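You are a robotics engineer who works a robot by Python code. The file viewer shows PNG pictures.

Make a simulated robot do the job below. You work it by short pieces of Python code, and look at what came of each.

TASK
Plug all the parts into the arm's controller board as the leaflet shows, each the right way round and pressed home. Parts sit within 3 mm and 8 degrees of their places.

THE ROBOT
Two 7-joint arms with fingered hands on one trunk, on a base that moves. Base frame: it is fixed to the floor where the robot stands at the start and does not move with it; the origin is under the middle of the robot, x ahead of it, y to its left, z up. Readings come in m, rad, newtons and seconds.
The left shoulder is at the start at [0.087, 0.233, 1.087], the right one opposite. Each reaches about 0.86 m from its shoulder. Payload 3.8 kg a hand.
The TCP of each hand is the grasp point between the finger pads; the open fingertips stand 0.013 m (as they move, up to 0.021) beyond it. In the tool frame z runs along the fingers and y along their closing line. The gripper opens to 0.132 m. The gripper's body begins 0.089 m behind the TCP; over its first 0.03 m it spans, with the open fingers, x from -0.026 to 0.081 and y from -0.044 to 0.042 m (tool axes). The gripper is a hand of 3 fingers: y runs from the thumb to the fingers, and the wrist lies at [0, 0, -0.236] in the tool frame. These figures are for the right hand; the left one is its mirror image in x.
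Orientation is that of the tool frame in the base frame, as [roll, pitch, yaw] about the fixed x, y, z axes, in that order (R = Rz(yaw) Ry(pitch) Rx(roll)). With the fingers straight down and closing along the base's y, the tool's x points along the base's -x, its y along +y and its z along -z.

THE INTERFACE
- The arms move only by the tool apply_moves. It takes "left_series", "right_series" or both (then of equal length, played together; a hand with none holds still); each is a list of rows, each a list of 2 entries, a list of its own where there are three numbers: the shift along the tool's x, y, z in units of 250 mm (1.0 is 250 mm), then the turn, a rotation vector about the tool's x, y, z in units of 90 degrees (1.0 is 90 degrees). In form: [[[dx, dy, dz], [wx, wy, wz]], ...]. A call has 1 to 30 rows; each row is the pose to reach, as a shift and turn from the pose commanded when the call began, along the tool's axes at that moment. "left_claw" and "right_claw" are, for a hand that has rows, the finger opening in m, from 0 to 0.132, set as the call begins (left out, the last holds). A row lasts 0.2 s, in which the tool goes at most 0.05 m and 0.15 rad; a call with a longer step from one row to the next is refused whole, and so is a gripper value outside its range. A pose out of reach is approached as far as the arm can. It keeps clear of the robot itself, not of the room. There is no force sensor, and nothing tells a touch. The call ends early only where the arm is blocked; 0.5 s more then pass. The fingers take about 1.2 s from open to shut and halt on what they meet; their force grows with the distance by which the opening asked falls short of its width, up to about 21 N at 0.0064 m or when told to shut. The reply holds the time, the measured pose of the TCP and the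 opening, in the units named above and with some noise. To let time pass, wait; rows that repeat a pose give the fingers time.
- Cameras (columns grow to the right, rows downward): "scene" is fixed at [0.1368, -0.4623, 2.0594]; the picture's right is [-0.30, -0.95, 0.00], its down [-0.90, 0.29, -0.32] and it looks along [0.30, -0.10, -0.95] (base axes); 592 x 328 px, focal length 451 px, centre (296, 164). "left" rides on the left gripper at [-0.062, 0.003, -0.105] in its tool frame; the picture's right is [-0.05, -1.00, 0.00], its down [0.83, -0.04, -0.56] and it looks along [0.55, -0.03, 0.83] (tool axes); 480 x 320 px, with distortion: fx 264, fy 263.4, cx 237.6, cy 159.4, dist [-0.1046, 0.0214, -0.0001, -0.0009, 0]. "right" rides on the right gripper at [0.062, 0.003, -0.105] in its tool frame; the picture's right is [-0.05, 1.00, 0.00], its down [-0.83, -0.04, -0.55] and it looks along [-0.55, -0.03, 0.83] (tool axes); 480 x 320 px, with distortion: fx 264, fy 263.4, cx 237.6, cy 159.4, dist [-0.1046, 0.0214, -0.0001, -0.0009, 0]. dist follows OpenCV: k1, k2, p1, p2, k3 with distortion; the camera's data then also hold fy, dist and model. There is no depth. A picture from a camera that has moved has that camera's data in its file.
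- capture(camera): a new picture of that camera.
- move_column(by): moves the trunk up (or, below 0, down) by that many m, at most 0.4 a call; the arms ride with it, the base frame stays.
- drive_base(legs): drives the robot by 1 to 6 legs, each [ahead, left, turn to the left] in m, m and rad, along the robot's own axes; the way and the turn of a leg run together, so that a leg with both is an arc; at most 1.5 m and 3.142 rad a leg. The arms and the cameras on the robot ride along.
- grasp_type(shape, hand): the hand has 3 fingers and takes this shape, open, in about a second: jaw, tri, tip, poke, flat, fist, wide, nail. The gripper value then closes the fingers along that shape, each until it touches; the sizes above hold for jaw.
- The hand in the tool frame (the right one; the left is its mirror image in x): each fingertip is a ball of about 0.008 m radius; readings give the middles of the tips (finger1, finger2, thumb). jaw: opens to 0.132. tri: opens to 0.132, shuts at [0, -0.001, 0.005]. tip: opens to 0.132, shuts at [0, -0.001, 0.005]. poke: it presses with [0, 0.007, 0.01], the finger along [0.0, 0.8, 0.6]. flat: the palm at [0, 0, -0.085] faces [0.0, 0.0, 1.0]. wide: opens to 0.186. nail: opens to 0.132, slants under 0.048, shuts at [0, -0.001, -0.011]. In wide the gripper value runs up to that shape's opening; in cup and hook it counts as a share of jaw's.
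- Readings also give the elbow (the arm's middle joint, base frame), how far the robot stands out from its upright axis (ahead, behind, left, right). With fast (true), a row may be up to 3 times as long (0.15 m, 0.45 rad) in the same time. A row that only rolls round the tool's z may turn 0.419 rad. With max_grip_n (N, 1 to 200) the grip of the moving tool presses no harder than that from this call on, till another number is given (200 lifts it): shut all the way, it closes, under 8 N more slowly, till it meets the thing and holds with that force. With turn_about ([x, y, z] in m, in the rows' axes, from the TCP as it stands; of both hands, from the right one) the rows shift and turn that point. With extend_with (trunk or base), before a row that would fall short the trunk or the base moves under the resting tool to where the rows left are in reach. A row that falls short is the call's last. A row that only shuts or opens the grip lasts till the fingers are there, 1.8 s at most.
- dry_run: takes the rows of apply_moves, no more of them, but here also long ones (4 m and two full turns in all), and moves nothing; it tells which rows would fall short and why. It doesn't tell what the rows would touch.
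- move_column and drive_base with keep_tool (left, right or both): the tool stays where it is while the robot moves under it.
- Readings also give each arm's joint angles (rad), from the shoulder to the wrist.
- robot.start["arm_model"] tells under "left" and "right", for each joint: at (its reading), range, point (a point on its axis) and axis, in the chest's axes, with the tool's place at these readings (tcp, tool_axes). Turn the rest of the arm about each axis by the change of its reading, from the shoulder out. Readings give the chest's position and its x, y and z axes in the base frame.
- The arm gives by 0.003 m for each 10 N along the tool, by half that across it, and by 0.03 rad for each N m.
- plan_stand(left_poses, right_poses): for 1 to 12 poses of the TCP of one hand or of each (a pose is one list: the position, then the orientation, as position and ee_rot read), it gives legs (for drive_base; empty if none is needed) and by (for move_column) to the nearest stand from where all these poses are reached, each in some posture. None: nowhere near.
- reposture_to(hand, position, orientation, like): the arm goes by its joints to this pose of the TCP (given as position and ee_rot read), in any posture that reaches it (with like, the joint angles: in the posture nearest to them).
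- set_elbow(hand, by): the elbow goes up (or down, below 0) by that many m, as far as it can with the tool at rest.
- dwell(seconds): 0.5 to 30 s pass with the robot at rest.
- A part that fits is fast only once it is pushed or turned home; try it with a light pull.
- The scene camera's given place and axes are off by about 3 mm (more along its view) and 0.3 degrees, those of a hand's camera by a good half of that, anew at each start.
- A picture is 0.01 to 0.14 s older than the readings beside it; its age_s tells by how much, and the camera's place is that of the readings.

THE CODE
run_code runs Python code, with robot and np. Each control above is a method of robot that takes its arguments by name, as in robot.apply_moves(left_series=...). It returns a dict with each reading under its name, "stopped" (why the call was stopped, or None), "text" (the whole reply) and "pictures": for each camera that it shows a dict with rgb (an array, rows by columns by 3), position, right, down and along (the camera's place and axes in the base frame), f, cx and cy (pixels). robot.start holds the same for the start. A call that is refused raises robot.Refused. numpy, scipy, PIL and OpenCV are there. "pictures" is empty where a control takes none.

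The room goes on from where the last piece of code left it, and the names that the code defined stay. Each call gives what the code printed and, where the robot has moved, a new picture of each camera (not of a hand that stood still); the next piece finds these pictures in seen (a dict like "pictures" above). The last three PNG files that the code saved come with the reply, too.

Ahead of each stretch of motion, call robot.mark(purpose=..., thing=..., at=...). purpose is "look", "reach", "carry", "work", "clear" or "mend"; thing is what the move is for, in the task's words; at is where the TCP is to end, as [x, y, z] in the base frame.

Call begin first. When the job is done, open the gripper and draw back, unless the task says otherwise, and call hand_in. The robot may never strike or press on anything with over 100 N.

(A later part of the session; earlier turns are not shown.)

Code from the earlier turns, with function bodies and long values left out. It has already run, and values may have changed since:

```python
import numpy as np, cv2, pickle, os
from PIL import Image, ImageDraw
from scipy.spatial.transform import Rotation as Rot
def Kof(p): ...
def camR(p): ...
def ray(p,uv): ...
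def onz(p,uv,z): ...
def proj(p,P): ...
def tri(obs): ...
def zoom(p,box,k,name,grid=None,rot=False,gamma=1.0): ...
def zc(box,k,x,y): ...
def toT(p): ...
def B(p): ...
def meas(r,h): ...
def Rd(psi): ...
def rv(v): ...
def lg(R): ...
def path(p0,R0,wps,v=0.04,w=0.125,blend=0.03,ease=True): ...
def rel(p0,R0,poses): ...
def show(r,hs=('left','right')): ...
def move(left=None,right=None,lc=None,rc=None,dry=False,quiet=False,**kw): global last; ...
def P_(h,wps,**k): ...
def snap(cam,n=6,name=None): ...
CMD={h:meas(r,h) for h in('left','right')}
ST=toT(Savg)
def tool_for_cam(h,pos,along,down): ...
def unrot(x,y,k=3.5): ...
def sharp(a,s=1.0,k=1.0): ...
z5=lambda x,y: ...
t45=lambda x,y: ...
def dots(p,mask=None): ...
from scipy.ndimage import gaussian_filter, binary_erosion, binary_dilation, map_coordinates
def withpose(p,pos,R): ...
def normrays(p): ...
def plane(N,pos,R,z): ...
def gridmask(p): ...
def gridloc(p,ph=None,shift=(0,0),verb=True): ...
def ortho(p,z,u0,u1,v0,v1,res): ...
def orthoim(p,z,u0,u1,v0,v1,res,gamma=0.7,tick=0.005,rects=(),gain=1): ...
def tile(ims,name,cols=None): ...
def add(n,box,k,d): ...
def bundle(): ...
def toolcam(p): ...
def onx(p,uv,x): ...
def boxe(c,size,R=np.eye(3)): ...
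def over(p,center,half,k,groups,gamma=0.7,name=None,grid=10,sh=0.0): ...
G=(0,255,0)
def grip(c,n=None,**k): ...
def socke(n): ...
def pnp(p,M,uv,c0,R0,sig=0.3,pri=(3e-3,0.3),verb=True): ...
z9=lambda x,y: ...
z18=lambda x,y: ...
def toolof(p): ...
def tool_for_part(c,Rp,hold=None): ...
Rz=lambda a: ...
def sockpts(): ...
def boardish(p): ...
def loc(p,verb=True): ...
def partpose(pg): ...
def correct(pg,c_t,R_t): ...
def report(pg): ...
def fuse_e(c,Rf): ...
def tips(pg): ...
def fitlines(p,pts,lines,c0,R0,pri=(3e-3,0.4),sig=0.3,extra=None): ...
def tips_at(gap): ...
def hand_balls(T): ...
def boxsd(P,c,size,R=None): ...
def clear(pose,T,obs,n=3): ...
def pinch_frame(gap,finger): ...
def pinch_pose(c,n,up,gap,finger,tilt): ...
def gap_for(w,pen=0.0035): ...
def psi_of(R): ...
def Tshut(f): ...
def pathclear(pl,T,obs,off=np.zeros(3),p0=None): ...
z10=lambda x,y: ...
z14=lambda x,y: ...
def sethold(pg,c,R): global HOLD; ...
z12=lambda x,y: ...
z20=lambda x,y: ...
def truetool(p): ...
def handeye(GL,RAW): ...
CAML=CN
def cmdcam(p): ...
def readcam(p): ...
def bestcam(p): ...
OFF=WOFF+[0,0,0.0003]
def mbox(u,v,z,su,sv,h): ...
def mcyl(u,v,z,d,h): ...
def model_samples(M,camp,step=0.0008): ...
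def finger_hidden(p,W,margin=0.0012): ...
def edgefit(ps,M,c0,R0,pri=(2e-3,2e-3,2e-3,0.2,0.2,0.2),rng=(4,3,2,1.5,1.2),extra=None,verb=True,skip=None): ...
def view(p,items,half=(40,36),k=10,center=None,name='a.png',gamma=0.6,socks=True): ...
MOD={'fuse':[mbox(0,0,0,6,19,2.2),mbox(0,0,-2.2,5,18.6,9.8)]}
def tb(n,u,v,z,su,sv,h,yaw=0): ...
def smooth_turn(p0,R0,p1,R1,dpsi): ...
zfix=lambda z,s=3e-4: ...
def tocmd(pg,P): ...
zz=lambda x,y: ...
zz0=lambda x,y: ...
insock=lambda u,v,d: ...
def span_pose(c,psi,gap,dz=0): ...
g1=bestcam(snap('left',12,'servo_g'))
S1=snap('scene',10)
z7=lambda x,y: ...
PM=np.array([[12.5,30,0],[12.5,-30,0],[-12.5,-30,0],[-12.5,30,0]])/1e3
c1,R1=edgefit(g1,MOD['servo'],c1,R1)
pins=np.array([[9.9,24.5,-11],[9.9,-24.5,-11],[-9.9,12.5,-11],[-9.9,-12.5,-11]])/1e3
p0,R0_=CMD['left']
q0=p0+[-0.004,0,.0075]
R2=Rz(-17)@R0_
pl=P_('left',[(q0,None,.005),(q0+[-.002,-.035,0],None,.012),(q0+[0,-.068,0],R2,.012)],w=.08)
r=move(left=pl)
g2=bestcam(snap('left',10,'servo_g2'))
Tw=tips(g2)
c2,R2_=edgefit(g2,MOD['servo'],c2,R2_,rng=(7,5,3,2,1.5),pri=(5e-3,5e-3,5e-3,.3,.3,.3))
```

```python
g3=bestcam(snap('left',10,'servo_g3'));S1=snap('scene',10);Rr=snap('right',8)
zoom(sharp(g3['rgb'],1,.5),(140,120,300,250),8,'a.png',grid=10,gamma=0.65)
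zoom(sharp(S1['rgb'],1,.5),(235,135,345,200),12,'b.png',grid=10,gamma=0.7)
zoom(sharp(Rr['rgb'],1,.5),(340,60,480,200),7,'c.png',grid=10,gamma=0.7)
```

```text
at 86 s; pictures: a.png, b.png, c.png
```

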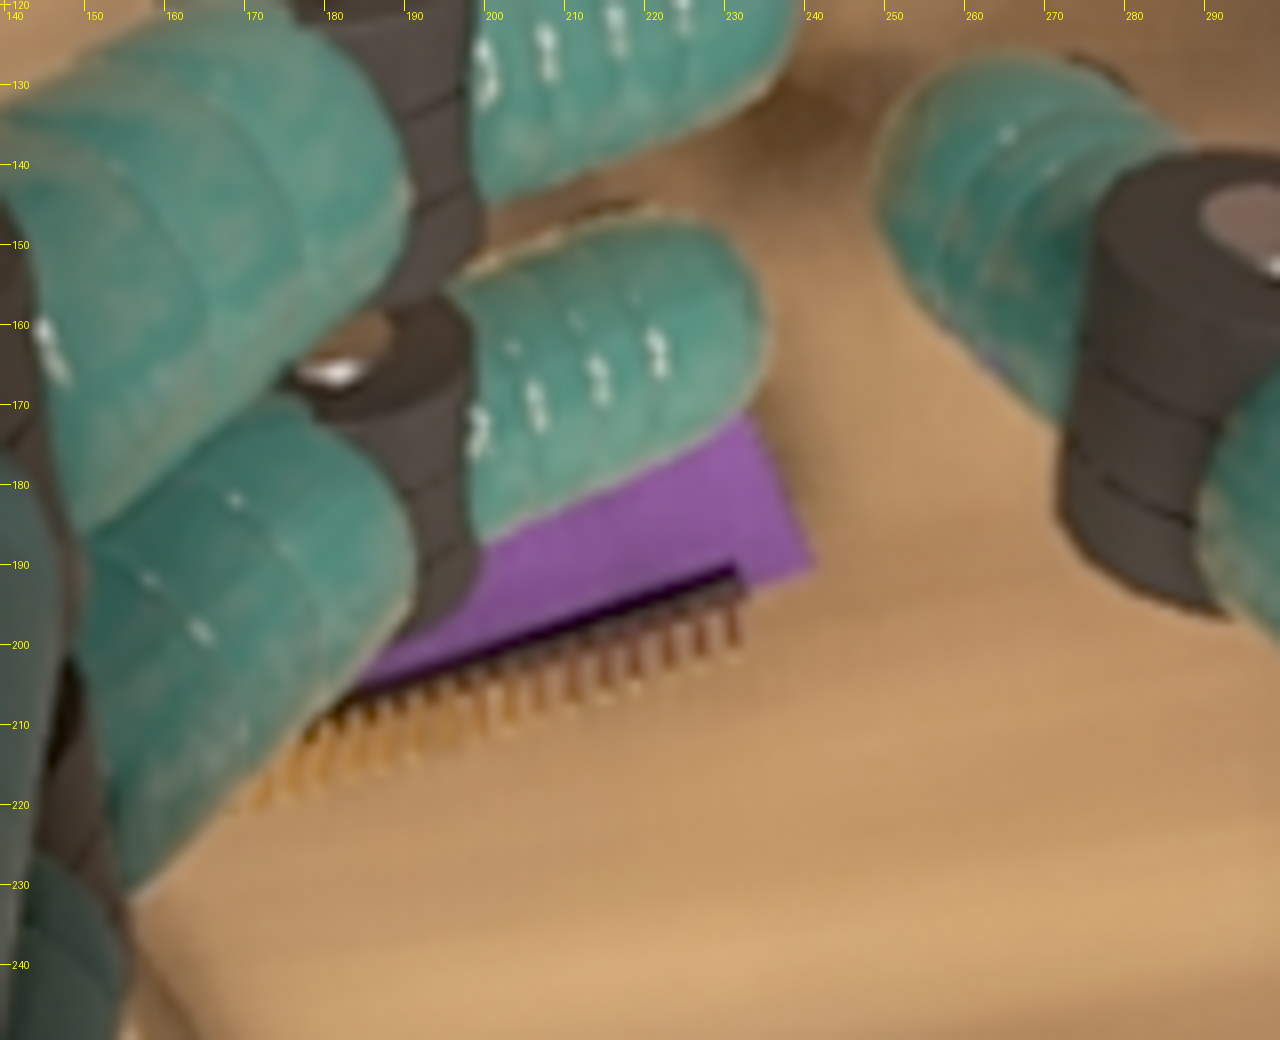

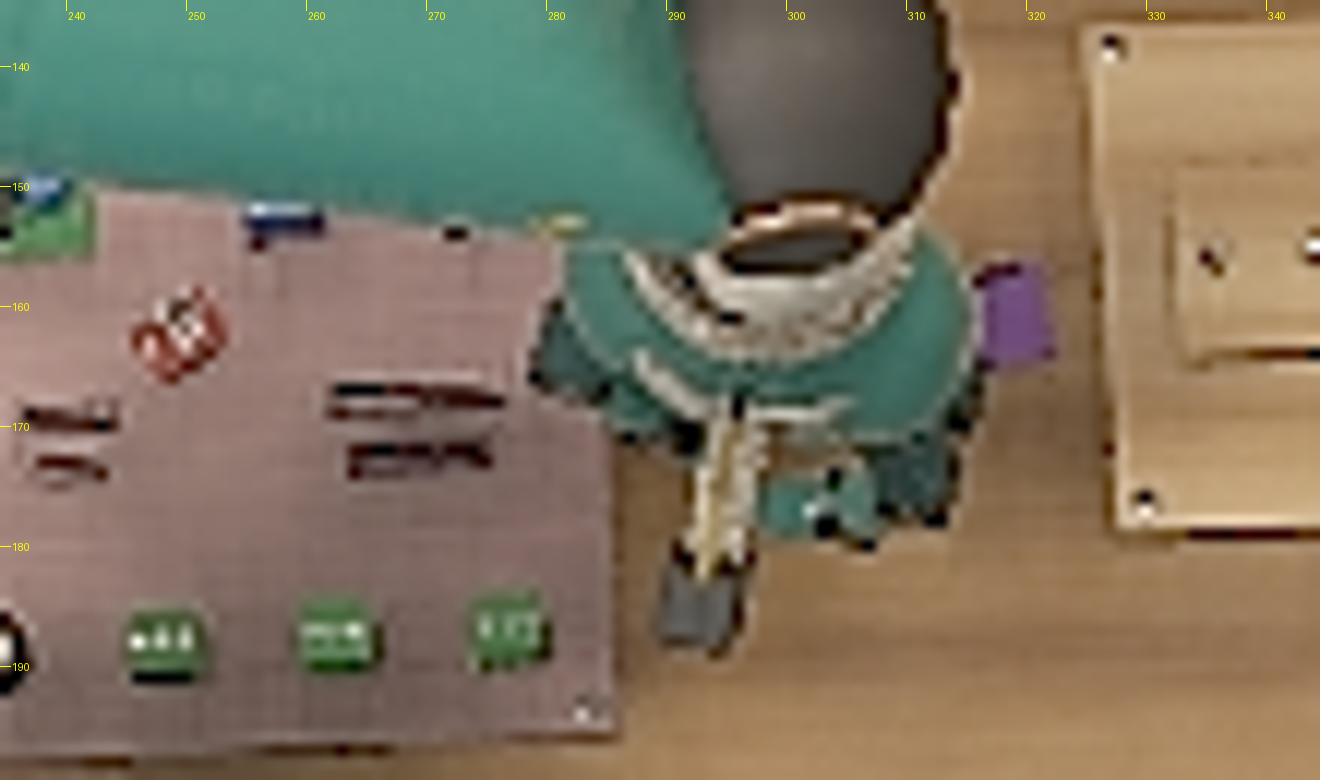

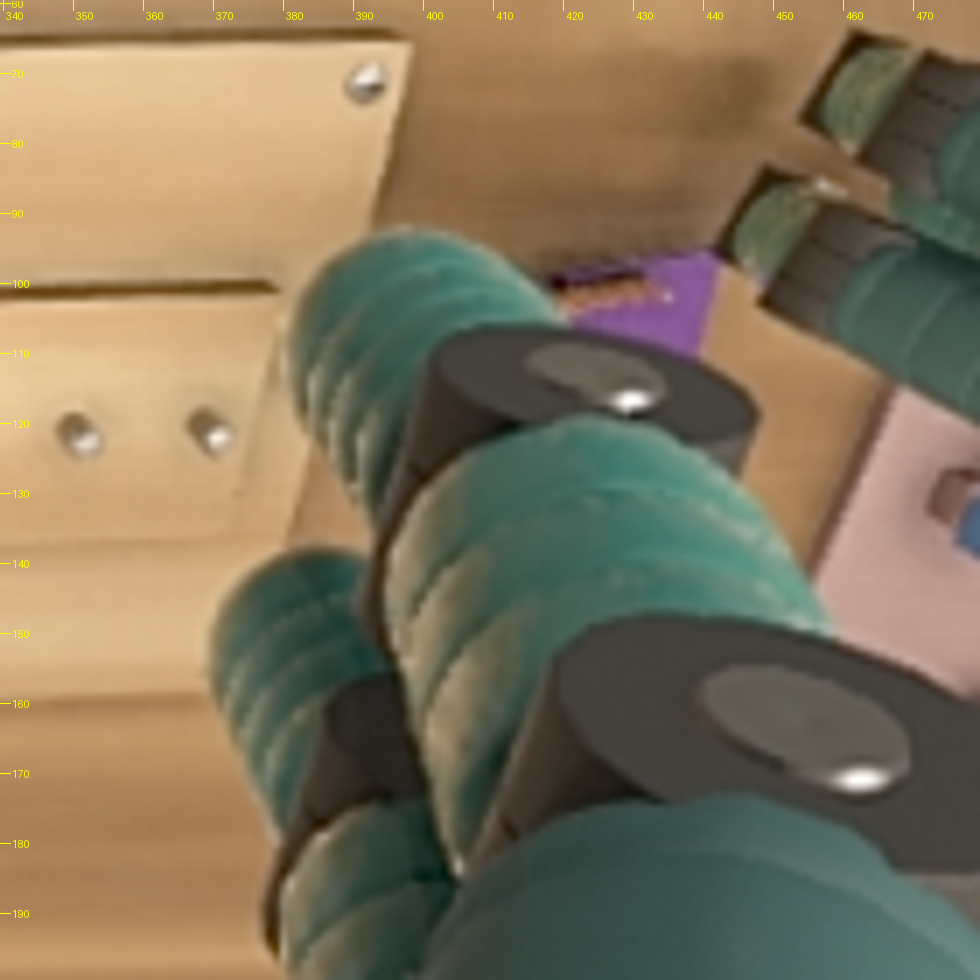

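```python
p0,R0_=CMD['left'];hov=np.array([.676,-.470,.876])
pl=P_('left',[(p0+[0,0,.022],None,.012)]+smooth_turn(p0+[0,0,.028],R0_,hov,Rd(180),-73))
r=move(left=pl,dry=True)
robot.mark(purpose='mend',thing='purple servo board',at=B([.676,-.472,.843]))
r=move(left=pl[:3],quiet=True)
r=move(left=pl[3:],lc=0.06,max_grip_n=200);print(r['left_fingertips'])
h=bestcam(snap('left',12,'servo_u'));tips(h)
zoom(sharp(h['rgb'],1,.5),(170,50,310,190),8,'a.png',grid=10,gamma=0.65)
```

```text
14 rows; every row is in reach
left fingertips at the last pose, as now bent (base frame): [[0.526, -0.617, 0.87], [0.519, -0.64, 0.871], [0.542, -0.634, 0.872]]
t 90.0 stopped None chest [0.1864, -0.3916, 1.074]
left T [ 0.6768 -0.4695  0.8761] err mm [0.8 0.5 0.1] rot err deg [0.17 0.15 0.3 ] open 0.0597 q [2.452, 0.319, -1.742, 1.396, -1.082, 1.232, 1.45]
[[-0.0116, 0.0383, 0.0054], [0.0121, 0.0381, 0.006], [0.0003, -0.0407, 0.0046]]
tips [[638.5, -458.9, 869.1], [638.8, -482.5, 868.5], [717.5, -470.5, 869.8]]
at 90 s; pictures: scene, left, a.png
```

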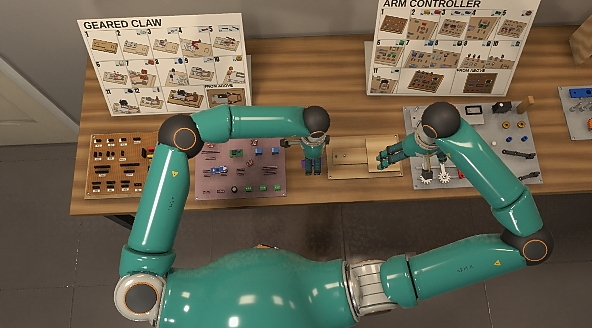

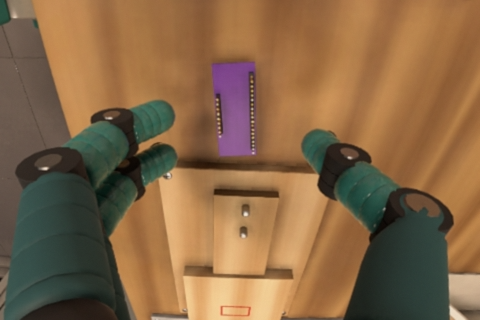

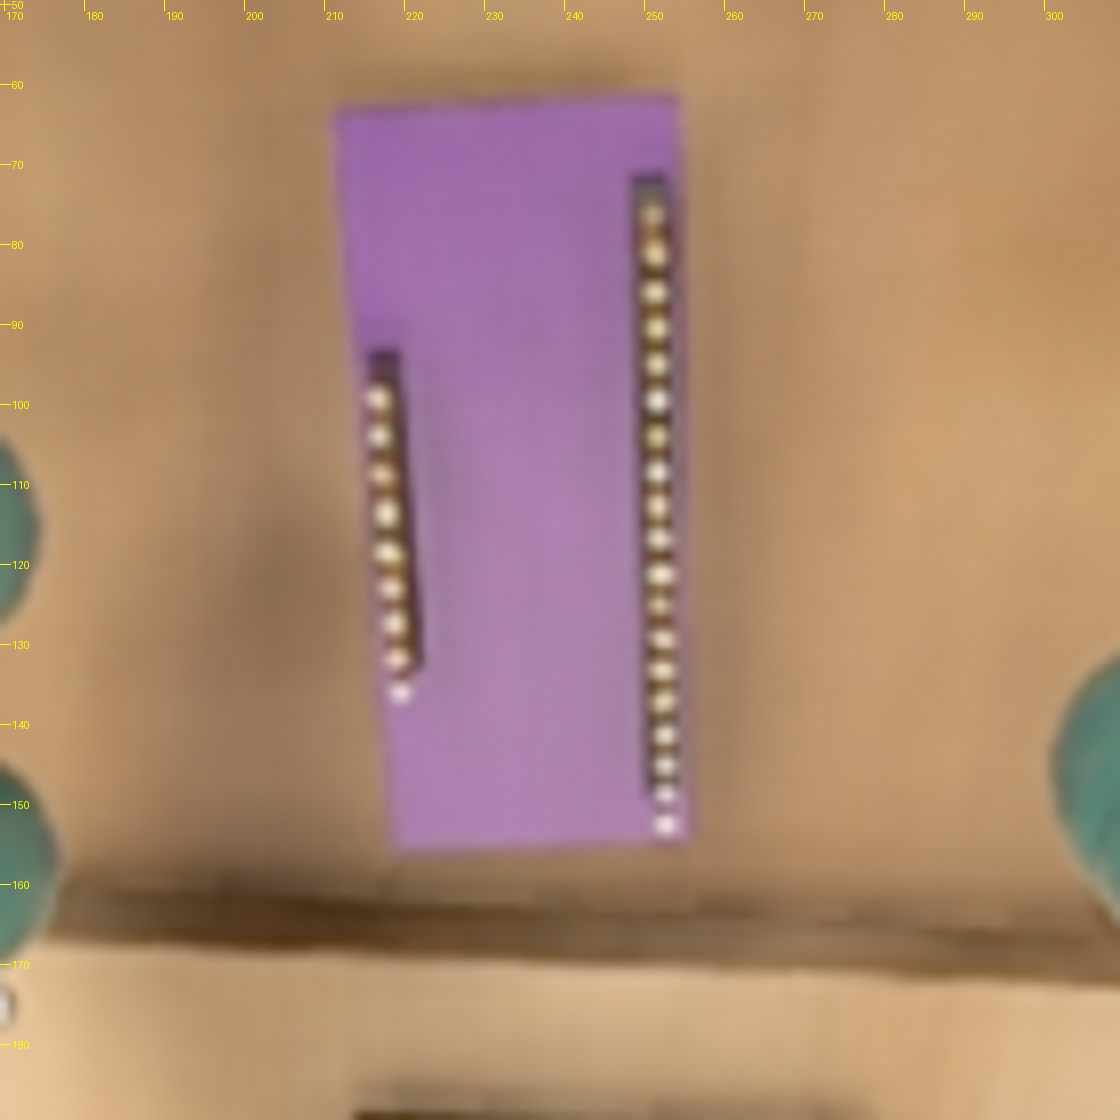

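```python
z8=lambda x,y:zc((170,50),8,x,y)
UM=np.array([[-12.5,30,0],[12.5,30,0],[12.5,-30,0],[-12.5,-30,0]])/1e3
cu,Ru,_=pnp(h,UM,[z8(332,107),z8(680,92),z8(692,839),z8(394,856)],np.array([.675,-.472,.828]),np.eye(3),pri=(.02,.3))
print(cu,Rot.from_matrix(Ru).as_euler('xyz',degrees=True))
def onplane(p,uv,c,n):
    r=ray(p,uv)[0];return p['position']+r*((c-p['position'])@n)/(r@n)
for L in(.008,.009,.010):
    print(L,[np.round(Ru.T@(onplane(h,z8(*xy),cu+Ru[:,2]*L,Ru[:,2])-cu)*1e3,1).tolist() for xy in((652,214),(666,824),(378,398),(401,692))])
print('table z',tri([(h,z8(600,905)),(ST,(326.8,158))])[0])
print(tri([(h,z8(332,107)),(Rr,zc((340,60),7,722,248))]),tri([(h,z8(680,92)),(g3,zc((140,120),8,818,568))]),(UM@Ru.T+cu))
```

```text
res px [ 0.   0.1  0.  -0.1  0.   0.  -0.1 -0. ] sd mm [0.1  0.3  0.91] sd deg [1.2 1.5 0.2]
[ 0.6756 -0.4732  0.8264] [-6.6382  2.4994  5.3698]
0.008 [[9.6, 22.7, 8.0], [9.7, -24.6, 8.0], [-10.4, 10.6, 8.0], [-10.4, -12.2, 8.0]]
0.009 [[9.5, 22.8, 9.0], [9.6, -24.1, 9.0], [-10.3, 10.9, 9.0], [-10.3, -11.8, 9.0]]
0.01 [[9.5, 23.0, 10.0], [9.5, -23.7, 10.0], [-10.3, 11.1, 10.0], [-10.3, -11.4, 10.0]]
table z [ 0.6852 -0.5176  0.8168]
(array([ 0.6595, -0.4434,  0.8267]), [array([-1.8, -0.9]), array([-0.6,  0.7])]) (array([ 0.685 , -0.4426,  0.8236]), [array([-0. ,  0.7]), array([ 0.6, -0.2])]) [[ 0.6602 -0.4447  0.8234]
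 [ 0.6851 -0.4424  0.8223]
 [ 0.691  -0.5017  0.8293]
 [ 0.6661 -0.504   0.8304]]
at 90 s; pictures: none, as the robot has not moved
```

```python
r=robot.grasp_type(shape='nail',hand='left');last=r;print(r['left_fingertips'],r['left_opening'])
r=move(left=P_('left',[(np.array([.6765,-.4725,.856]),Rd(185.4))],v=0.004),lc=0.046);print(r['left_fingertips'])
h2=bestcam(snap('left',12,'servo_u2'));tips(h2)
im=zoom(sharp(h2['rgb'],1,.5),(90,70,390,230),5.5,None,grid=10,gamma=0.6);d=ImageDraw.Draw(im);q=withpose(h2,*CAML)
for t in last['left_fingertips']:
    n=np.array(t)-CAML[0];n/=np.linalg.norm(n);a=np.cross(n,[0,1,0.1]);a/=np.linalg.norm(a);b_=np.cross(n,a)
    uv=(proj(q,[t+0.008*(a*np.cos(x)+b_*np.sin(x)) for x in np.linspace(0,6.3,30)])-[90,70]+.5)*5.5;d.line([tuple(x) for x in uv],fill=(255,255,0))
im.save('a.png')
Rr=snap('right',8);zoom(sharp(Rr['rgb'],1,.5),(380,40,480,180),7,'c.png',grid=10,gamma=0.7)
```

```text
[[-0.0118, 0.0731, 0.0057], [0.0122, 0.073, 0.0055], [-0.0006, -0.0743, 0.0046]] 0.1322
t 92.8 stopped None chest [0.185, -0.3909, 1.0778]
left T [ 0.6779 -0.4719  0.858 ] err mm [1.4 0.6 2. ] rot err deg [0.11 0.1  0.12] open 0.0486 q [2.428, 0.288, -1.785, 1.386, -1.084, 1.182, 1.541]
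[[-0.0122, 0.0306, -0.01], [0.0115, 0.0309, -0.0112], [-0.0002, -0.0346, -0.0076]]
tips [[646.6, -464.0, 865.6], [648.5, -487.7, 866.8], [712.6, -469.8, 863.1]]
at 93 s; pictures: scene, left, a.png, c.png
```

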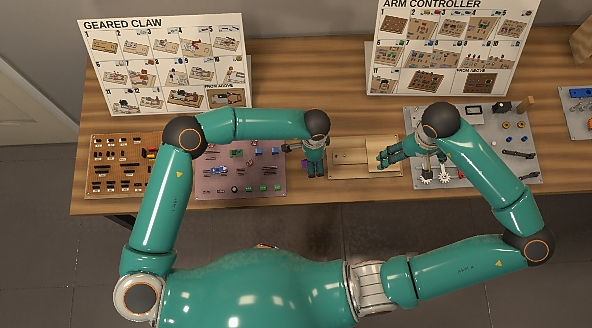

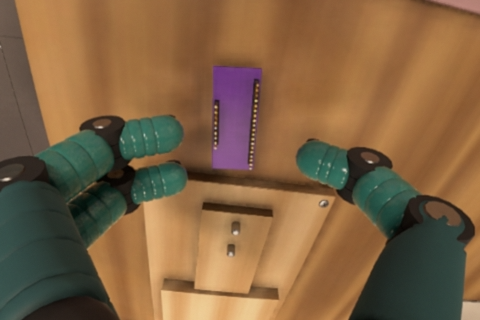

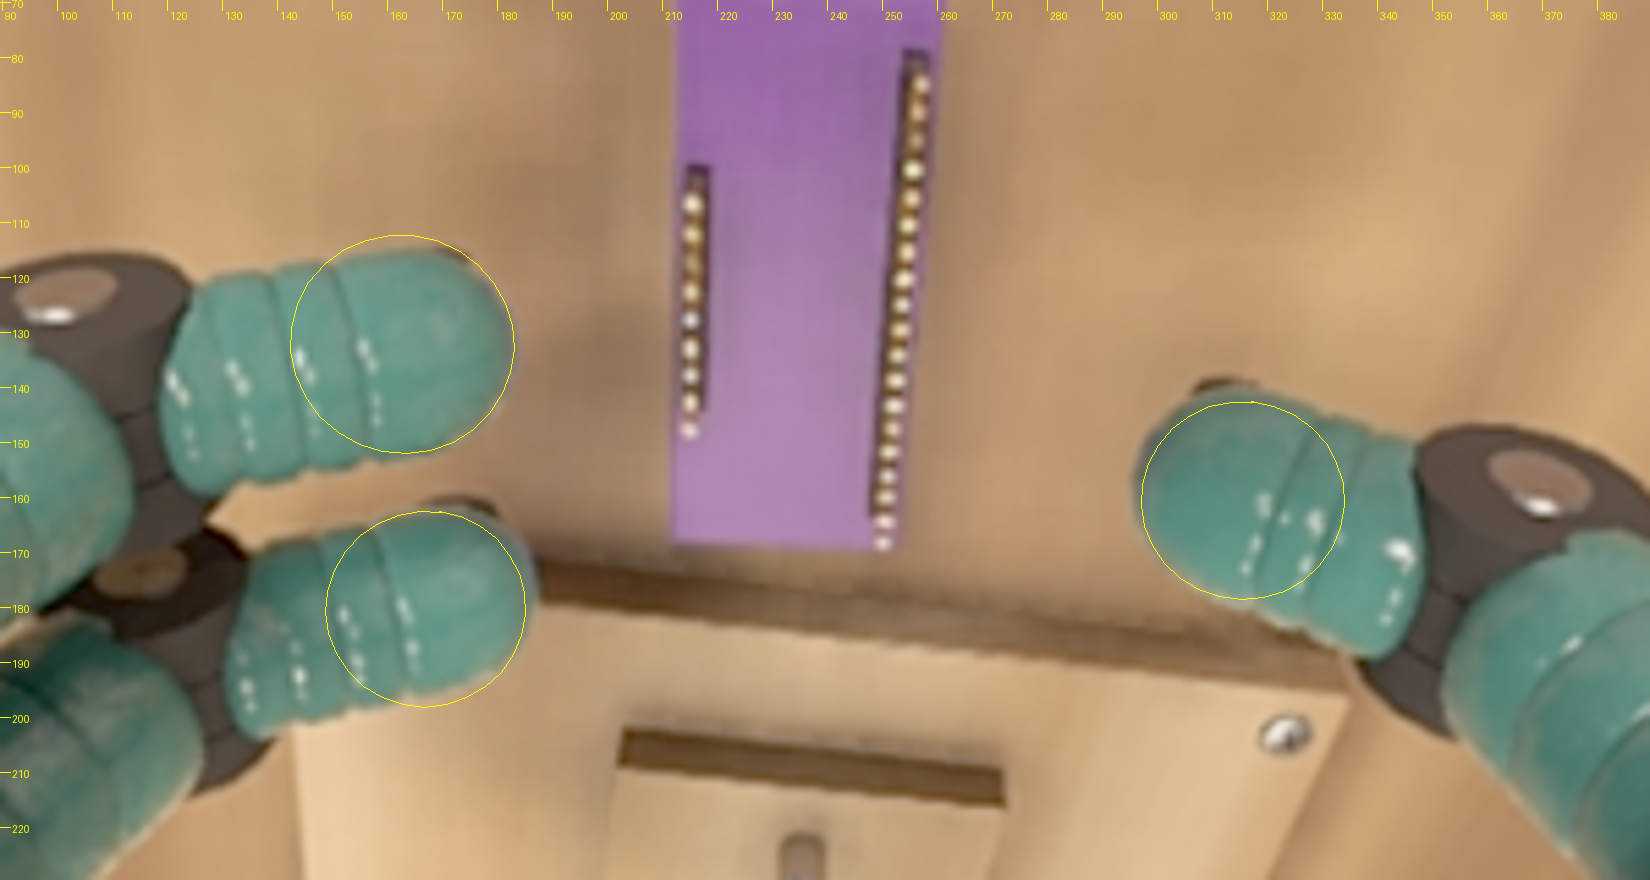

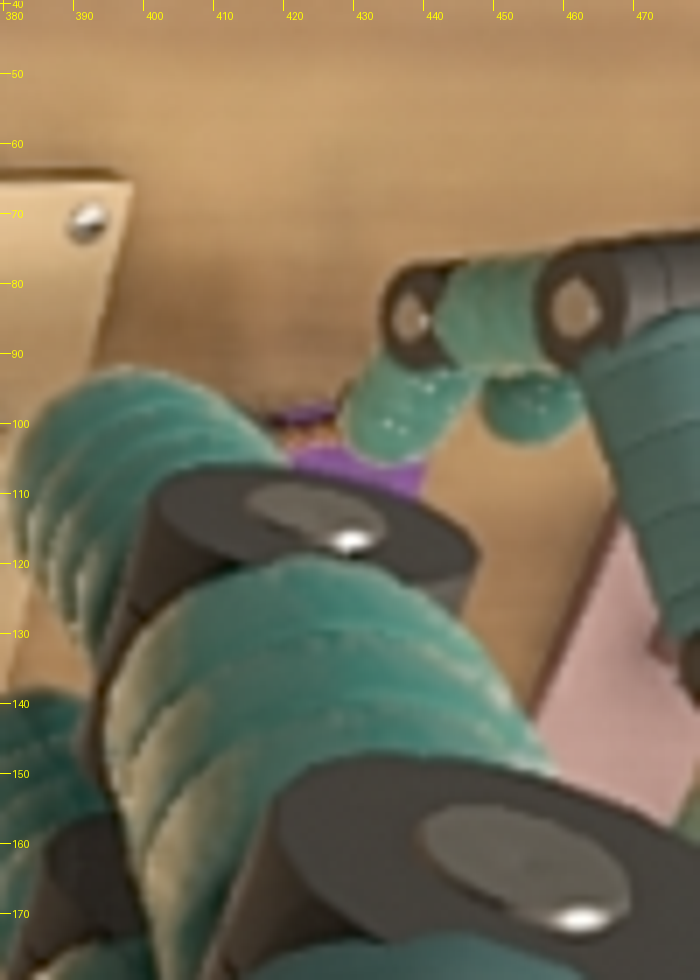

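```python
UMOD=[mbox(0,0,0,25,60,1.0)]
cu,Ru=edgefit([h,h2],UMOD,cu,Ru)
eu,ev=Rz(5.4)[:,0],Rz(5.4)[:,1]
edge=cu+Ru@[-.0125,-.021,-.0008];print('edge',edge)
Rs=rv(ev*np.radians(-25))@Rd(5.4);print(Rs)
TH_=np.array([0,-.0340,-.0080])
ball0=np.r_[edge[:2]-eu[:2]*.013,.8195+.0115]
def thumb_at(b_):return (b_-Rs@TH_-OFF,Rs)
p0,R0_=CMD['left'];S_=thumb_at(ball0);print(S_[0])
pl=P_('left',smooth_turn(p0+[0,0,.004],R0_,S_[0]+[0,0,.025],Rs,-180)+[(S_[0]+[0,0,.002],None,.009)])
r=move(left=pl,dry=True)
```

```text
fit [ 676.32 -474.92  823.22] rpy [-8.3  9.6  4. ] | n 368 med 0.24 sd [0.04 0.21 0.57] [0.7 1.3 0.2]
edge [ 0.6659 -0.4966  0.8275]
[[-0.0941  0.9023  0.4207]
 [ 0.9956  0.0853  0.0398]
 [-0.      0.4226 -0.9063]]
[ 0.6863 -0.4934  0.8393]
30 rows; left hand would fall short: row 28, 29, 30 (row 28: joint 1, 7 at its end (1 is at the shoulder); short by 0.002 m and 1.396 rad; another posture of the arm reaches the last pose; with extend_with the robot looks for a place from which the rows are in reach)
left fingertips at the last pose, as now bent (base frame): [[0.555, -0.672, 0.863], [0.558, -0.648, 0.864], [0.499, -0.65, 0.833]]
at 93 s; pictures: scene
```

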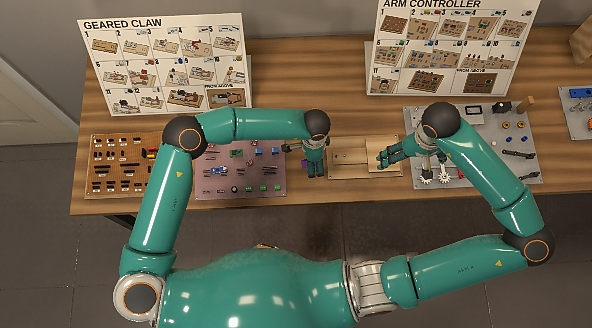

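```python
def rel(p0,R0,poses):
    out=[];prev=np.zeros(3)
    for p,R in poses:
        w=lg(R0.T@R);a=np.linalg.norm(w)
        if a>2.0:
            w2=w*(1-2*np.pi/a)
            if np.linalg.norm(w2-prev)<np.linalg.norm(w-prev):w=w2
        prev=w;out.append([[float(x) for x in R0.T@(p-p0)/0.25],[float(x) for x in w/(np.pi/2)]])
    return out
r=move(left=pl,dry=True)
r=move(left=pl[3::4]+pl[-1:],dry=True)
```

```text
30 rows; every row is in reach
left fingertips at the last pose, as now bent (base frame): [[0.555, -0.672, 0.863], [0.558, -0.648, 0.864], [0.499, -0.65, 0.833]]
8 rows; every row is in reach
left fingertips at the last pose, as now bent (base frame): [[0.555, -0.672, 0.863], [0.558, -0.648, 0.864], [0.499, -0.65, 0.833]]
at 93 s; pictures: scene
```

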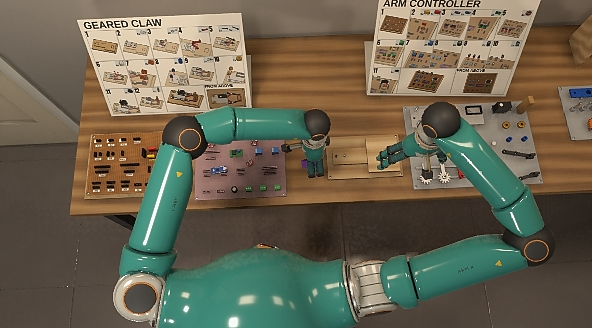

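```python
robot.mark(purpose='mend',thing='purple servo board',at=B(S_[0]))
r=move(left=pl);print(r['left_fingertips'])
h3=bestcam(snap('left',12,'servo_u3'));Tw=tips(h3)
cu,Ru=edgefit([h,h2,h3],UMOD,cu,Ru,rng=(5,4,3,2,1.5));edge=cu+Ru@[-.0125,-.021,-.0008];print('edge',edge)
view(h3,[(UMOD,cu,Ru,G)],half=(80,70),k=7,socks=False)
```

```text
t 99.1 stopped None chest [0.1871, -0.3909, 1.0752]
left T [ 0.6863 -0.4929  0.8418] err mm [0.1 0.4 0.5] rot err deg [ 0.29 -0.04  0.37] open 0.0473 q [2.4, 0.178, -1.709, 1.546, -1.669, 1.302, -1.136]
[[-0.0113, 0.0293, -0.0114], [0.0115, 0.0309, -0.0112], [0.0005, -0.032, -0.012]]
tips [[710.2, -502.9, 862.8], [709.5, -480.0, 863.4], [653.5, -496.6, 837.4]]
fit [ 675.74 -474.06  824.67] rpy [-6.2 22.2  2.8] | n 505 med 0.31 sd [0.03 0.08 0.14] [0.3 0.3 0.1]
edge [ 0.6658 -0.4955  0.8308]
box (186, 98) k 7
at 99 s; pictures: scene, left, a.png
```

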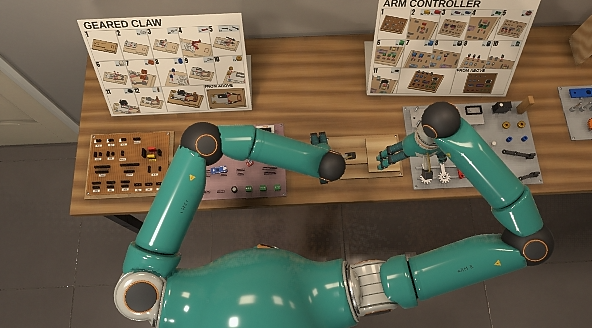

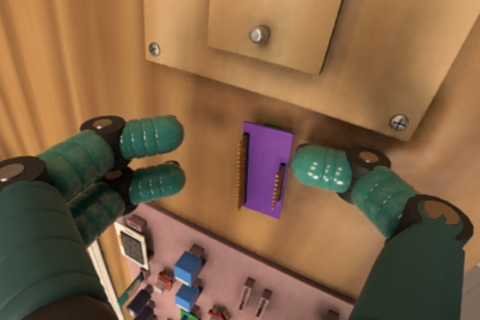

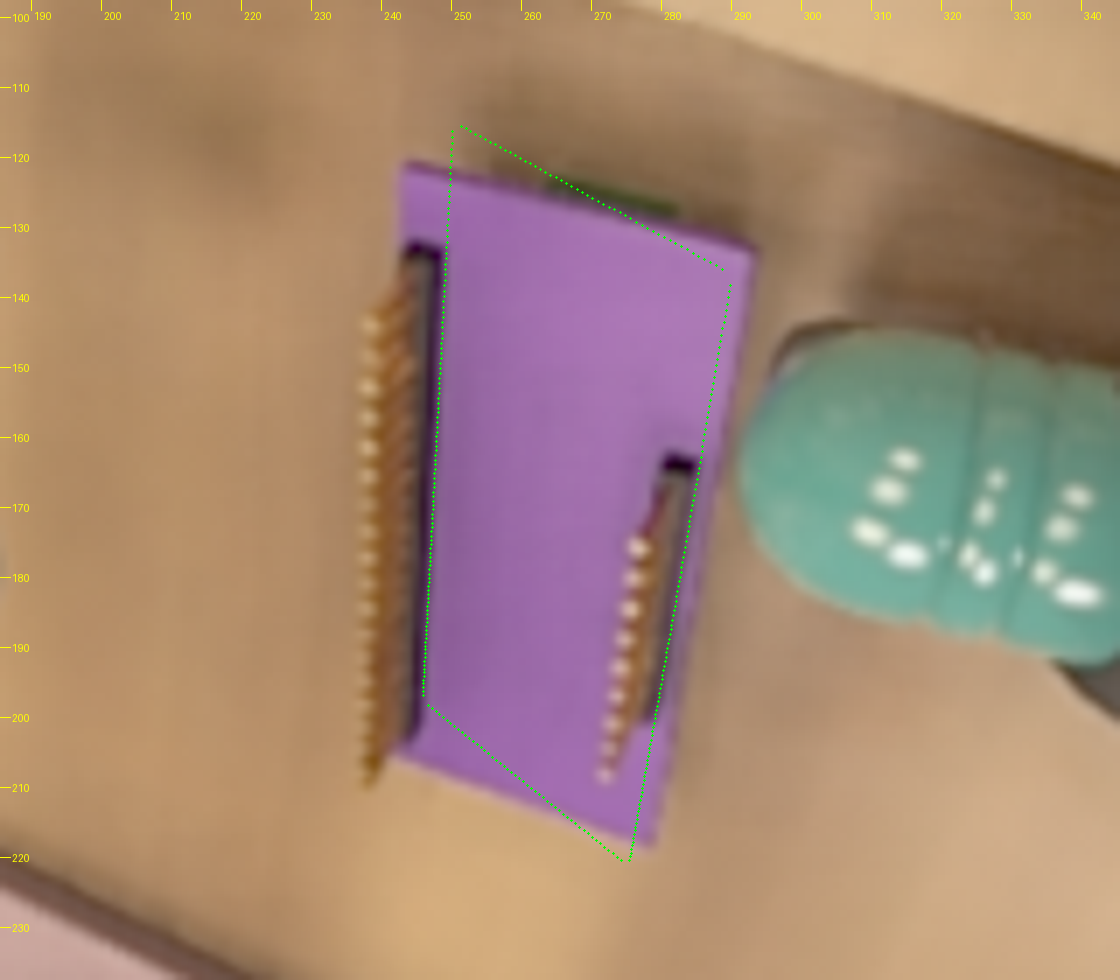

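```python
z7=lambda x,y:zc((186,98),7,x,y)
K_={n:tri([(h,z8(*a)),(h3,z7(*b_))]) for n,a,b_ in(('NL',(332,107),(653,848)),('FR',(692,839),(402,163)),('NR',(394,856),(757,251)),('pinR',(401,692),(639,548)),('pinL',(378,398),(605,777)))}
for n in K_:print(n,K_[n])
print('claw plate foot',[np.round(onz(h3,(u,v),z)*1e3,1) for (u,v) in((300,101),) for z in(.817,.819,.821)],[np.round(onz(h,z8(600,905),z)*1e3,1) for z in(.817,.819,.821)])
```

```text
NL (array([ 0.6602, -0.4447,  0.8231]), [array([0.1, 0. ]), array([0.1, 0.1])])
FR (array([ 0.6911, -0.502 ,  0.8288]), [array([0.1, 0. ]), array([0.1, 0.1])])
NR (array([ 0.6661, -0.5048,  0.8292]), [array([0.1, 0. ]), array([0.1, 0.1])])
pinR (array([ 0.6668, -0.4849,  0.8369]), [array([0.1, 0. ]), array([0.2, 0.1])])
pinL (array([ 0.6646, -0.4621,  0.8351]), [array([0.1, 0. ]), array([0.1, 0. ])])
claw plate foot [array([ 669.3, -515.4,  817. ]), array([ 669. , -516.2,  819. ]), array([ 668.7, -517. ,  821. ])] [array([ 684.6, -517.1,  817. ]), array([ 684.4, -515.7,  819. ]), array([ 684.3, -514.4,  821. ])]
at 99 s; pictures: none, as the robot has not moved
```

```python
E0=np.array([.6642,-.4858,0]);b0=Tw[2].copy();c0_=CMD['left'][0].copy()
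def ballwp(s_,z_,v=0.005):return (c0_+(E0+eu*s_/1e3+[0,0,z_/1e3])-b0,None,v)
pl=P_('left',[ballwp(-12,831.2,.007),ballwp(-5.5,831),ballwp(-3,832.5,.003),ballwp(-.5,835.5,.003),ballwp(5,842.5,.004)])
robot.mark(purpose='mend',thing='purple servo board',at=B(ballwp(55,847)[0]))
r=move(left=pl);print(r['left_fingertips'])
h4=bestcam(snap('left',8,'servo_u4'));Tw=tips(h4)
zoom(sharp(h4['rgb'],1,.5),(200,70,370,220),6,'a.png',grid=10,gamma=0.65)
```

```text
t 101.2 stopped None chest [0.187, -0.3908, 1.0752]
left T [ 0.7037 -0.481   0.847 ] err mm [1.8 1.1 0.5] rot err deg [ 0.24 -0.05  0.37] open 0.0473 q [2.395, 0.222, -1.712, 1.553, -1.67, 1.295, -1.173]
[[-0.0113, 0.0293, -0.0114], [0.0115, 0.0309, -0.0112], [0.0005, -0.032, -0.012]]
tips [[725.9, -491.6, 867.9], [725.2, -468.7, 868.5], [669.2, -485.2, 842.5]]
at 101 s; pictures: scene, left, a.png
```

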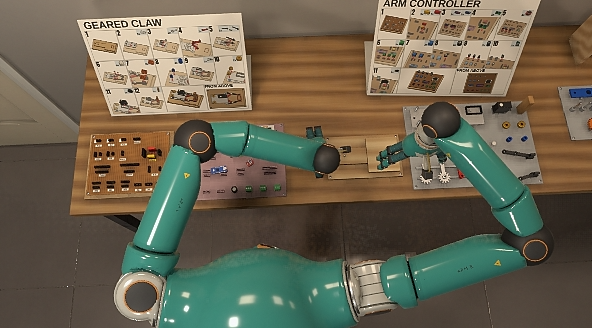

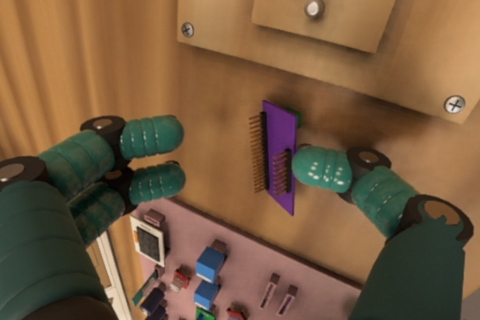

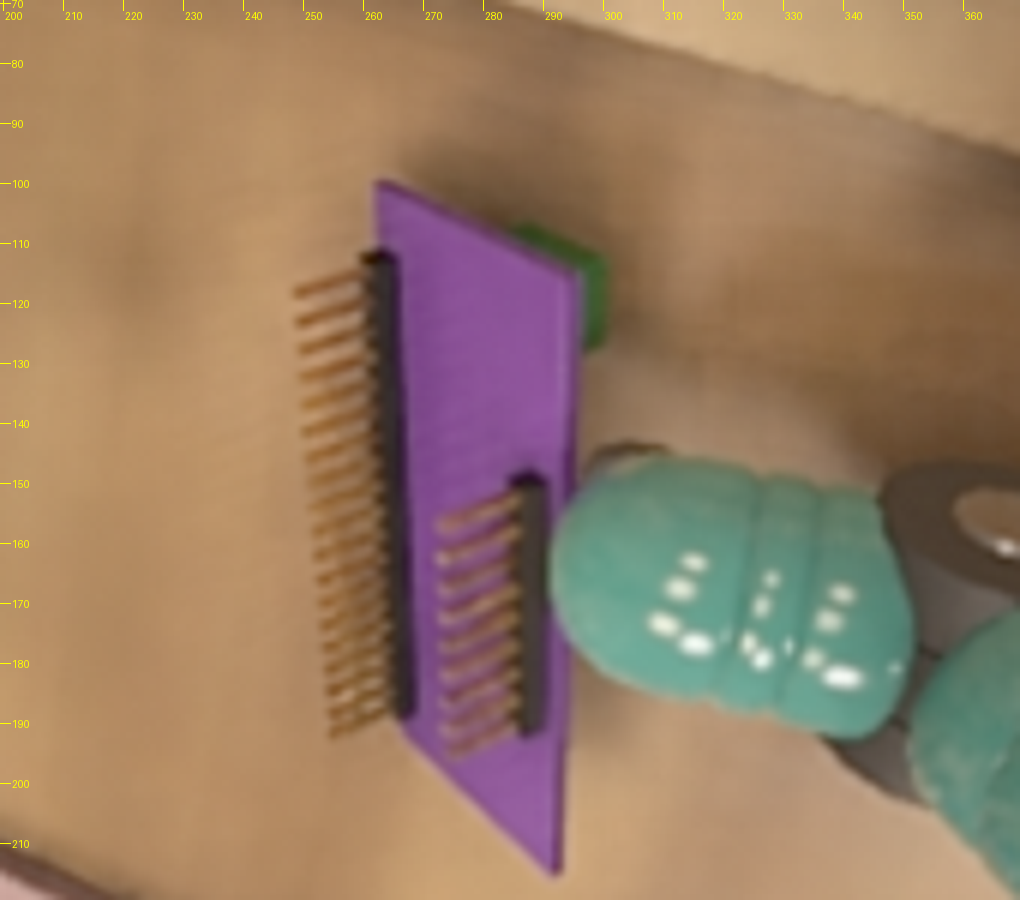

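```python
z6=lambda x,y:zc((200,70),6,x,y)
c4,R4,_=pnp(h4,UM,[z6(553,876),z6(398,728),z6(376,184),z6(566,277)],np.array([.683,-.473,.83]),Rz(5)@rv([0,.7,0]),pri=(.02,.5))
print(np.round((UM@R4.T+c4)*1e3,1),Rot.from_matrix(R4).as_euler('xyz',degrees=True))
pl=P_('left',[ballwp(13,846,.004),ballwp(23,847.5),ballwp(36,847),ballwp(56,847)])
r=move(left=pl)
h5=bestcam(snap('left',8,'servo_u5'));Tw=tips(h5)
zoom(sharp(h5['rgb'],1,.5),(200,70,370,220),6,'a.png',grid=10,gamma=0.65)
```

```text
res px [-0.3 -0.4  0.4  0.5 -0.2 -0.3  0.2  0.2] sd mm [0.12 0.33 0.52] sd deg [0.4 0.4 0.2]
[[ 670.  -443.5  831.7]
 [ 689.8 -439.7  817. ]
 [ 703.6 -498.   820.3]
 [ 683.8 -501.8  835. ]] [-3.9037 36.0954 11.0141]
t 104.1 stopped None chest [0.187, -0.3908, 1.0752]
left T [ 0.7529 -0.4763  0.8509] err mm [ 0.2  1.  -0.1] rot err deg [0.23 0.01 0.26] open 0.0438 q [2.356, 0.243, -1.719, 1.41, -1.663, 1.272, -1.335]
tips [[777.1, -487.0, 871.8], [776.4, -464.2, 872.4], [720.4, -480.6, 846.5]]
at 104 s; pictures: scene, left, a.png
```

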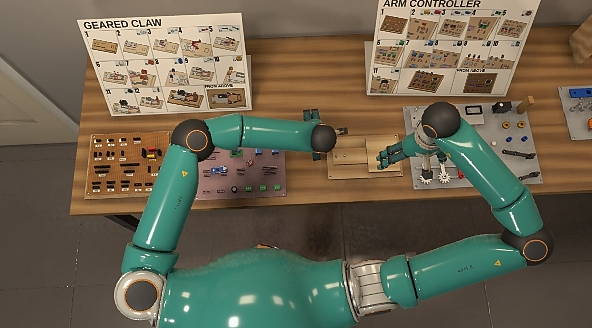

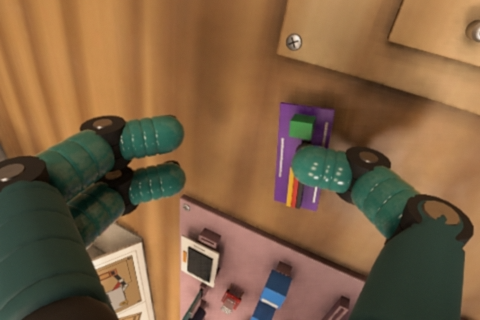

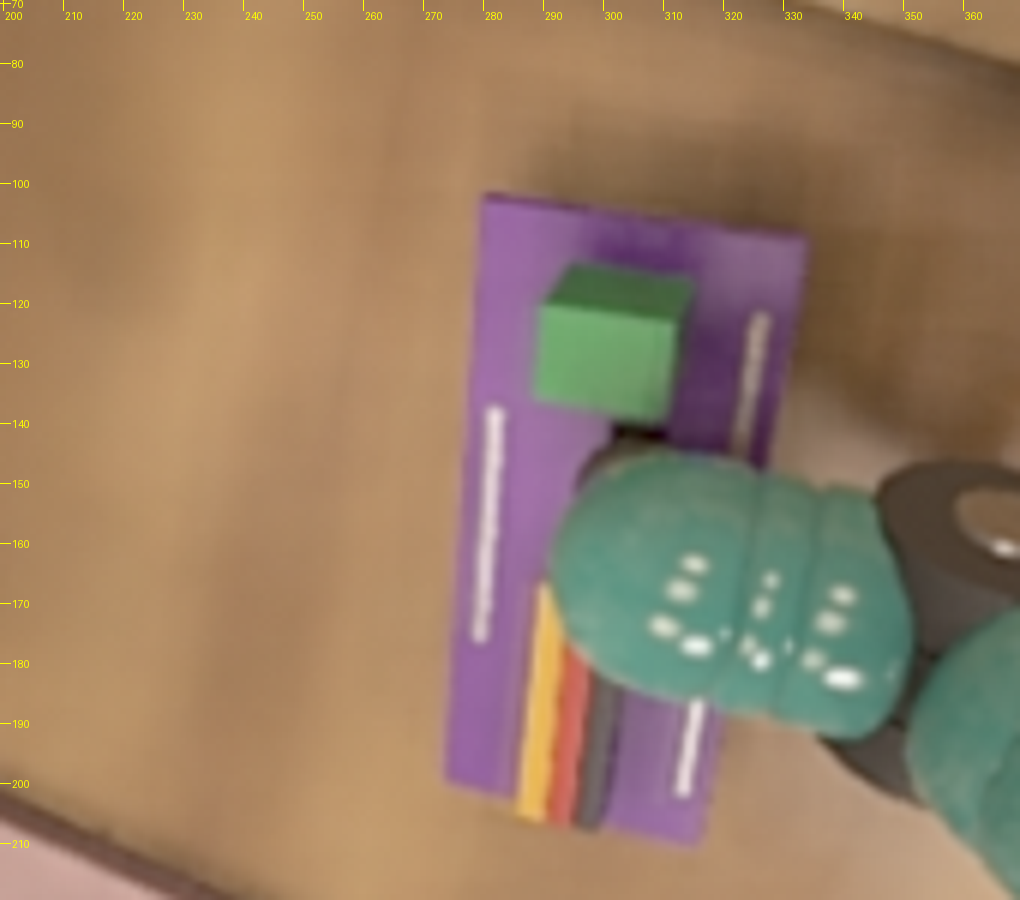

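```python
c5,R5,_=pnp(h5,PM,[z6(808,240),z6(703,843),z6(445,780),z6(483,199)],np.array([.725,-.47,.8295]),Rz(190),pri=(.02,.1))
c5,R5=edgefit(h5,MOD['servo'],c5,R5,rng=(2,1.5,1.2),extra=lambda c,R:R[:2,2]/0.01)
yaw=lambda R:float(np.degrees(np.arctan2(R[1,0],R[0,0])))
def nail_pose(c,psi,zball,m=-.0012,zt=-.0115):
    R=Rd(psi);return np.array([c[0],c[1],zball])-R@np.array([0,m,zt]),R
Pg=nail_pose(c5,yaw(R5)-180,c5[2]+.0065)
p0,R0_=CMD['left'];hov=Pg[0]-OFF+[0,0,.018]
pl=P_('left',[(p0+[0,0,.012],None,.012),(hov+[0,0,.004],Pg[1]),(hov,None,.006)],w=.1)
robot.mark(purpose='reach',thing='purple servo board',at=B(Pg[0]-OFF))
r=move(left=pl,lc=0.036);print(r['left_fingertips'])
h=bestcam(snap('left',12,'servo_h2'));tips(h)
c,R=edgefit([h,h5],MOD['servo'],c5,R5,rng=(3,2,1.5,1.2));c,R=edgefit(h,MOD['servo'],c,R,rng=(3,2,1.5,1.2),extra=zfix(c[2],4e-4))
view(h,[(MOD['servo'],c,R,G)],half=(70,70),k=6,socks=False)
```

```text
res px [ 0.1  0.  -0.3 -0.1  0.3  0.1 -0.1 -0.1] sd mm [0.09 0.34 0.61] sd deg [0.5 0.7 0.2]
fit [ 727.01 -469.51  828.75] rpy [   0.6    0.6 -169.7] | n 399 med 0.30 sd [0.04 0.17 0.3 ] [0.3 0.4 0.1]
t 106.1 stopped None chest [0.1871, -0.3908, 1.0752]
left T [ 0.7281 -0.4657  0.842 ] err mm [ 0.7  2.4 -1. ] rot err deg [-0.12  0.    0.27] open 0.035 q [2.218, 0.279, -1.564, 1.194, -1.332, 1.382, -1.607]
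[[-0.0113, 0.0253, -0.0115], [0.0119, 0.0254, -0.0119], [0.0, -0.0272, -0.0127]]
tips [[755.9, -473.7, 852.1], [751.7, -450.8, 852.5], [702.2, -472.1, 853.3]]
fit [ 727.23 -467.94  826.78] rpy [  -0.9    2.6 -169.4] | n 638 med 0.33 sd [0.03 0.09 0.15] [0.2 0.4 0.1]
fit [ 727.41 -467.6   827.34] rpy [   0.3   -0.4 -169. ] | n 352 med 0.25 sd [0.06 0.12 0.26] [0.3 0.6 0.2]
box (170, 61) k 6
at 106 s; pictures: scene, left, a.png
```

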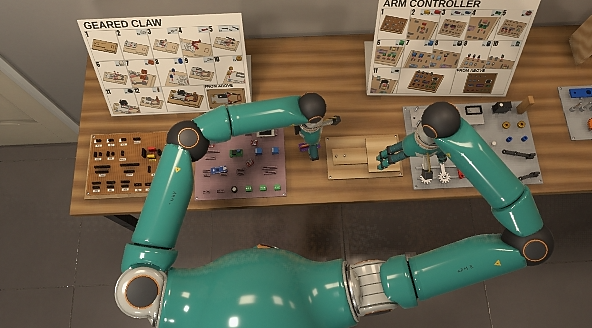

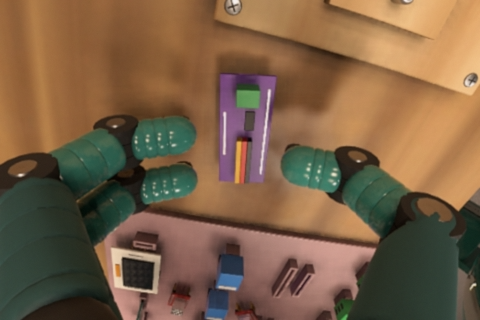

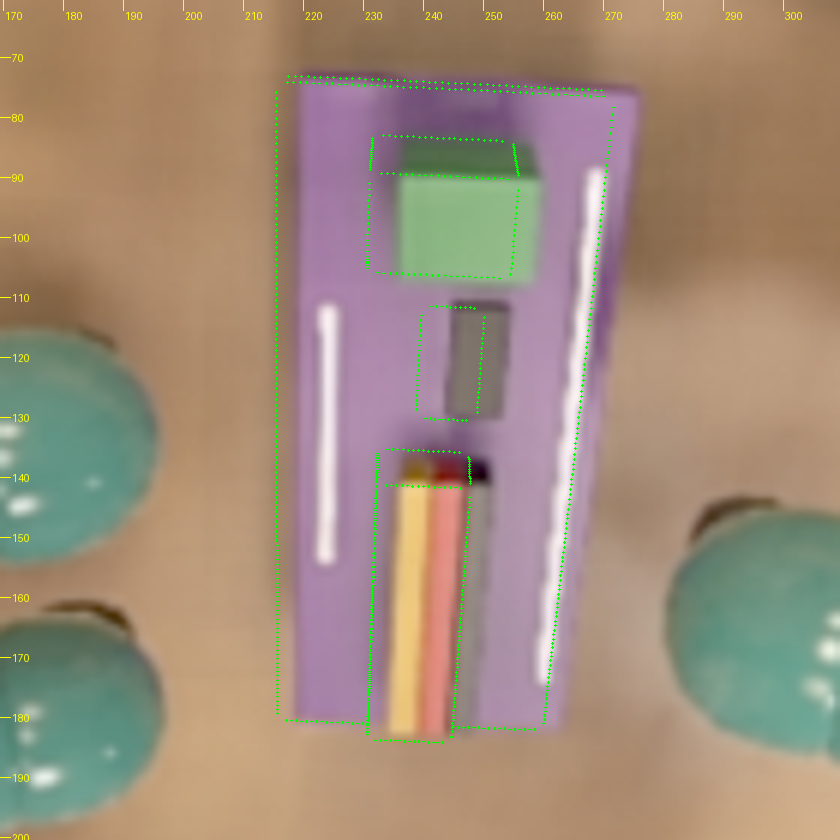

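```python
lib6 = r'''
def coarse(p,M,c,R,rad=0.004,yaws=(0,),step=0.0004):
    a=np.sqrt(gaussian_filter(np.clip(p['rgb'].astype(np.float32),0,255),(0.7,0.7,0))+4);gy,gx=np.gradient(a,axis=(0,1));best=(-1,)
    for y in yaws:
        Ry=Rz(y)@R;P,D=model_samples(M,Ry.T@(p['position']-c),0.001);W=P@Ry.T+c
        if p.get('cam')=='left':k=~finger_hidden(p,W);W,D=W[k],D[k]
        uv=proj(p,W);t=proj(p,W+D@Ry.T*5e-4)-uv;ln=np.linalg.norm(t,axis=1);t/=ln[:,None];w=np.minimum(1,ln/.8)
        for du in np.arange(-rad,rad+1e-9,step):
            for dv in np.arange(-rad,rad+1e-9,step):
                q=np.clip(np.round(proj(p,W+[du,dv,0])).astype(int),0,[479,319])
                g=np.linalg.norm(gx[q[:,1],q[:,0]]*-t[:,1:]+gy[q[:,1],q[:,0]]*t[:,:1],axis=1)
                sc=np.sum(w*np.minimum(g,0.9))/w.sum()
                if sc>best[0]:best=(sc,c+[du,dv,0],Ry)
    return best[1],best[2]
def find(p,M,c,R,zs=4e-4,ts=0.02,rad=0.004,yaws=(0,),verb=True):
    c1,R1=coarse(p,M,np.array(c,float),R,rad,yaws)
    return edgefit(p,M,c1,R1,rng=(2,1.5,1.2),pri=(2e-3,2e-3,5e-3,.2,.2,.2),extra=lambda c_,R_:np.r_[(c_[2]-c[2])/zs,R_[:2,2]/ts],verb=verb)
def yaw(R): return float(np.degrees(np.arctan2(R[1,0],R[0,0])))
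'''
open('lib6.py','w').write(lib6);exec(lib6)
MOD['servo']=[mbox(0,0,0,25,60,1.6),mbox(0,22.5,8.6,10.5,7.5,8.6),mbox(-.2,-13.8,6,7.6,26.5,6),mbox(1.7,8,1,4.6,10,1),mbox(9.9,0,.3,1.5,49,.3),mbox(-9.9,0,.3,1.5,24,.3)]
c,R=find(h,MOD['servo'],[.727,-.468,.829],R,zs=2e-3)
view(h,[(MOD['servo'],c,R,G)],half=(45,65),k=6,socks=False)
```

```text
fit [ 725.57 -468.04  827.5 ] rpy [   0.4    0.4 -169. ] | n 691 med 0.25 sd [0.04 0.11 0.22] [0.2 0.4 0.1]
box (199, 66) k 6
at 106 s; pictures: a.png
```

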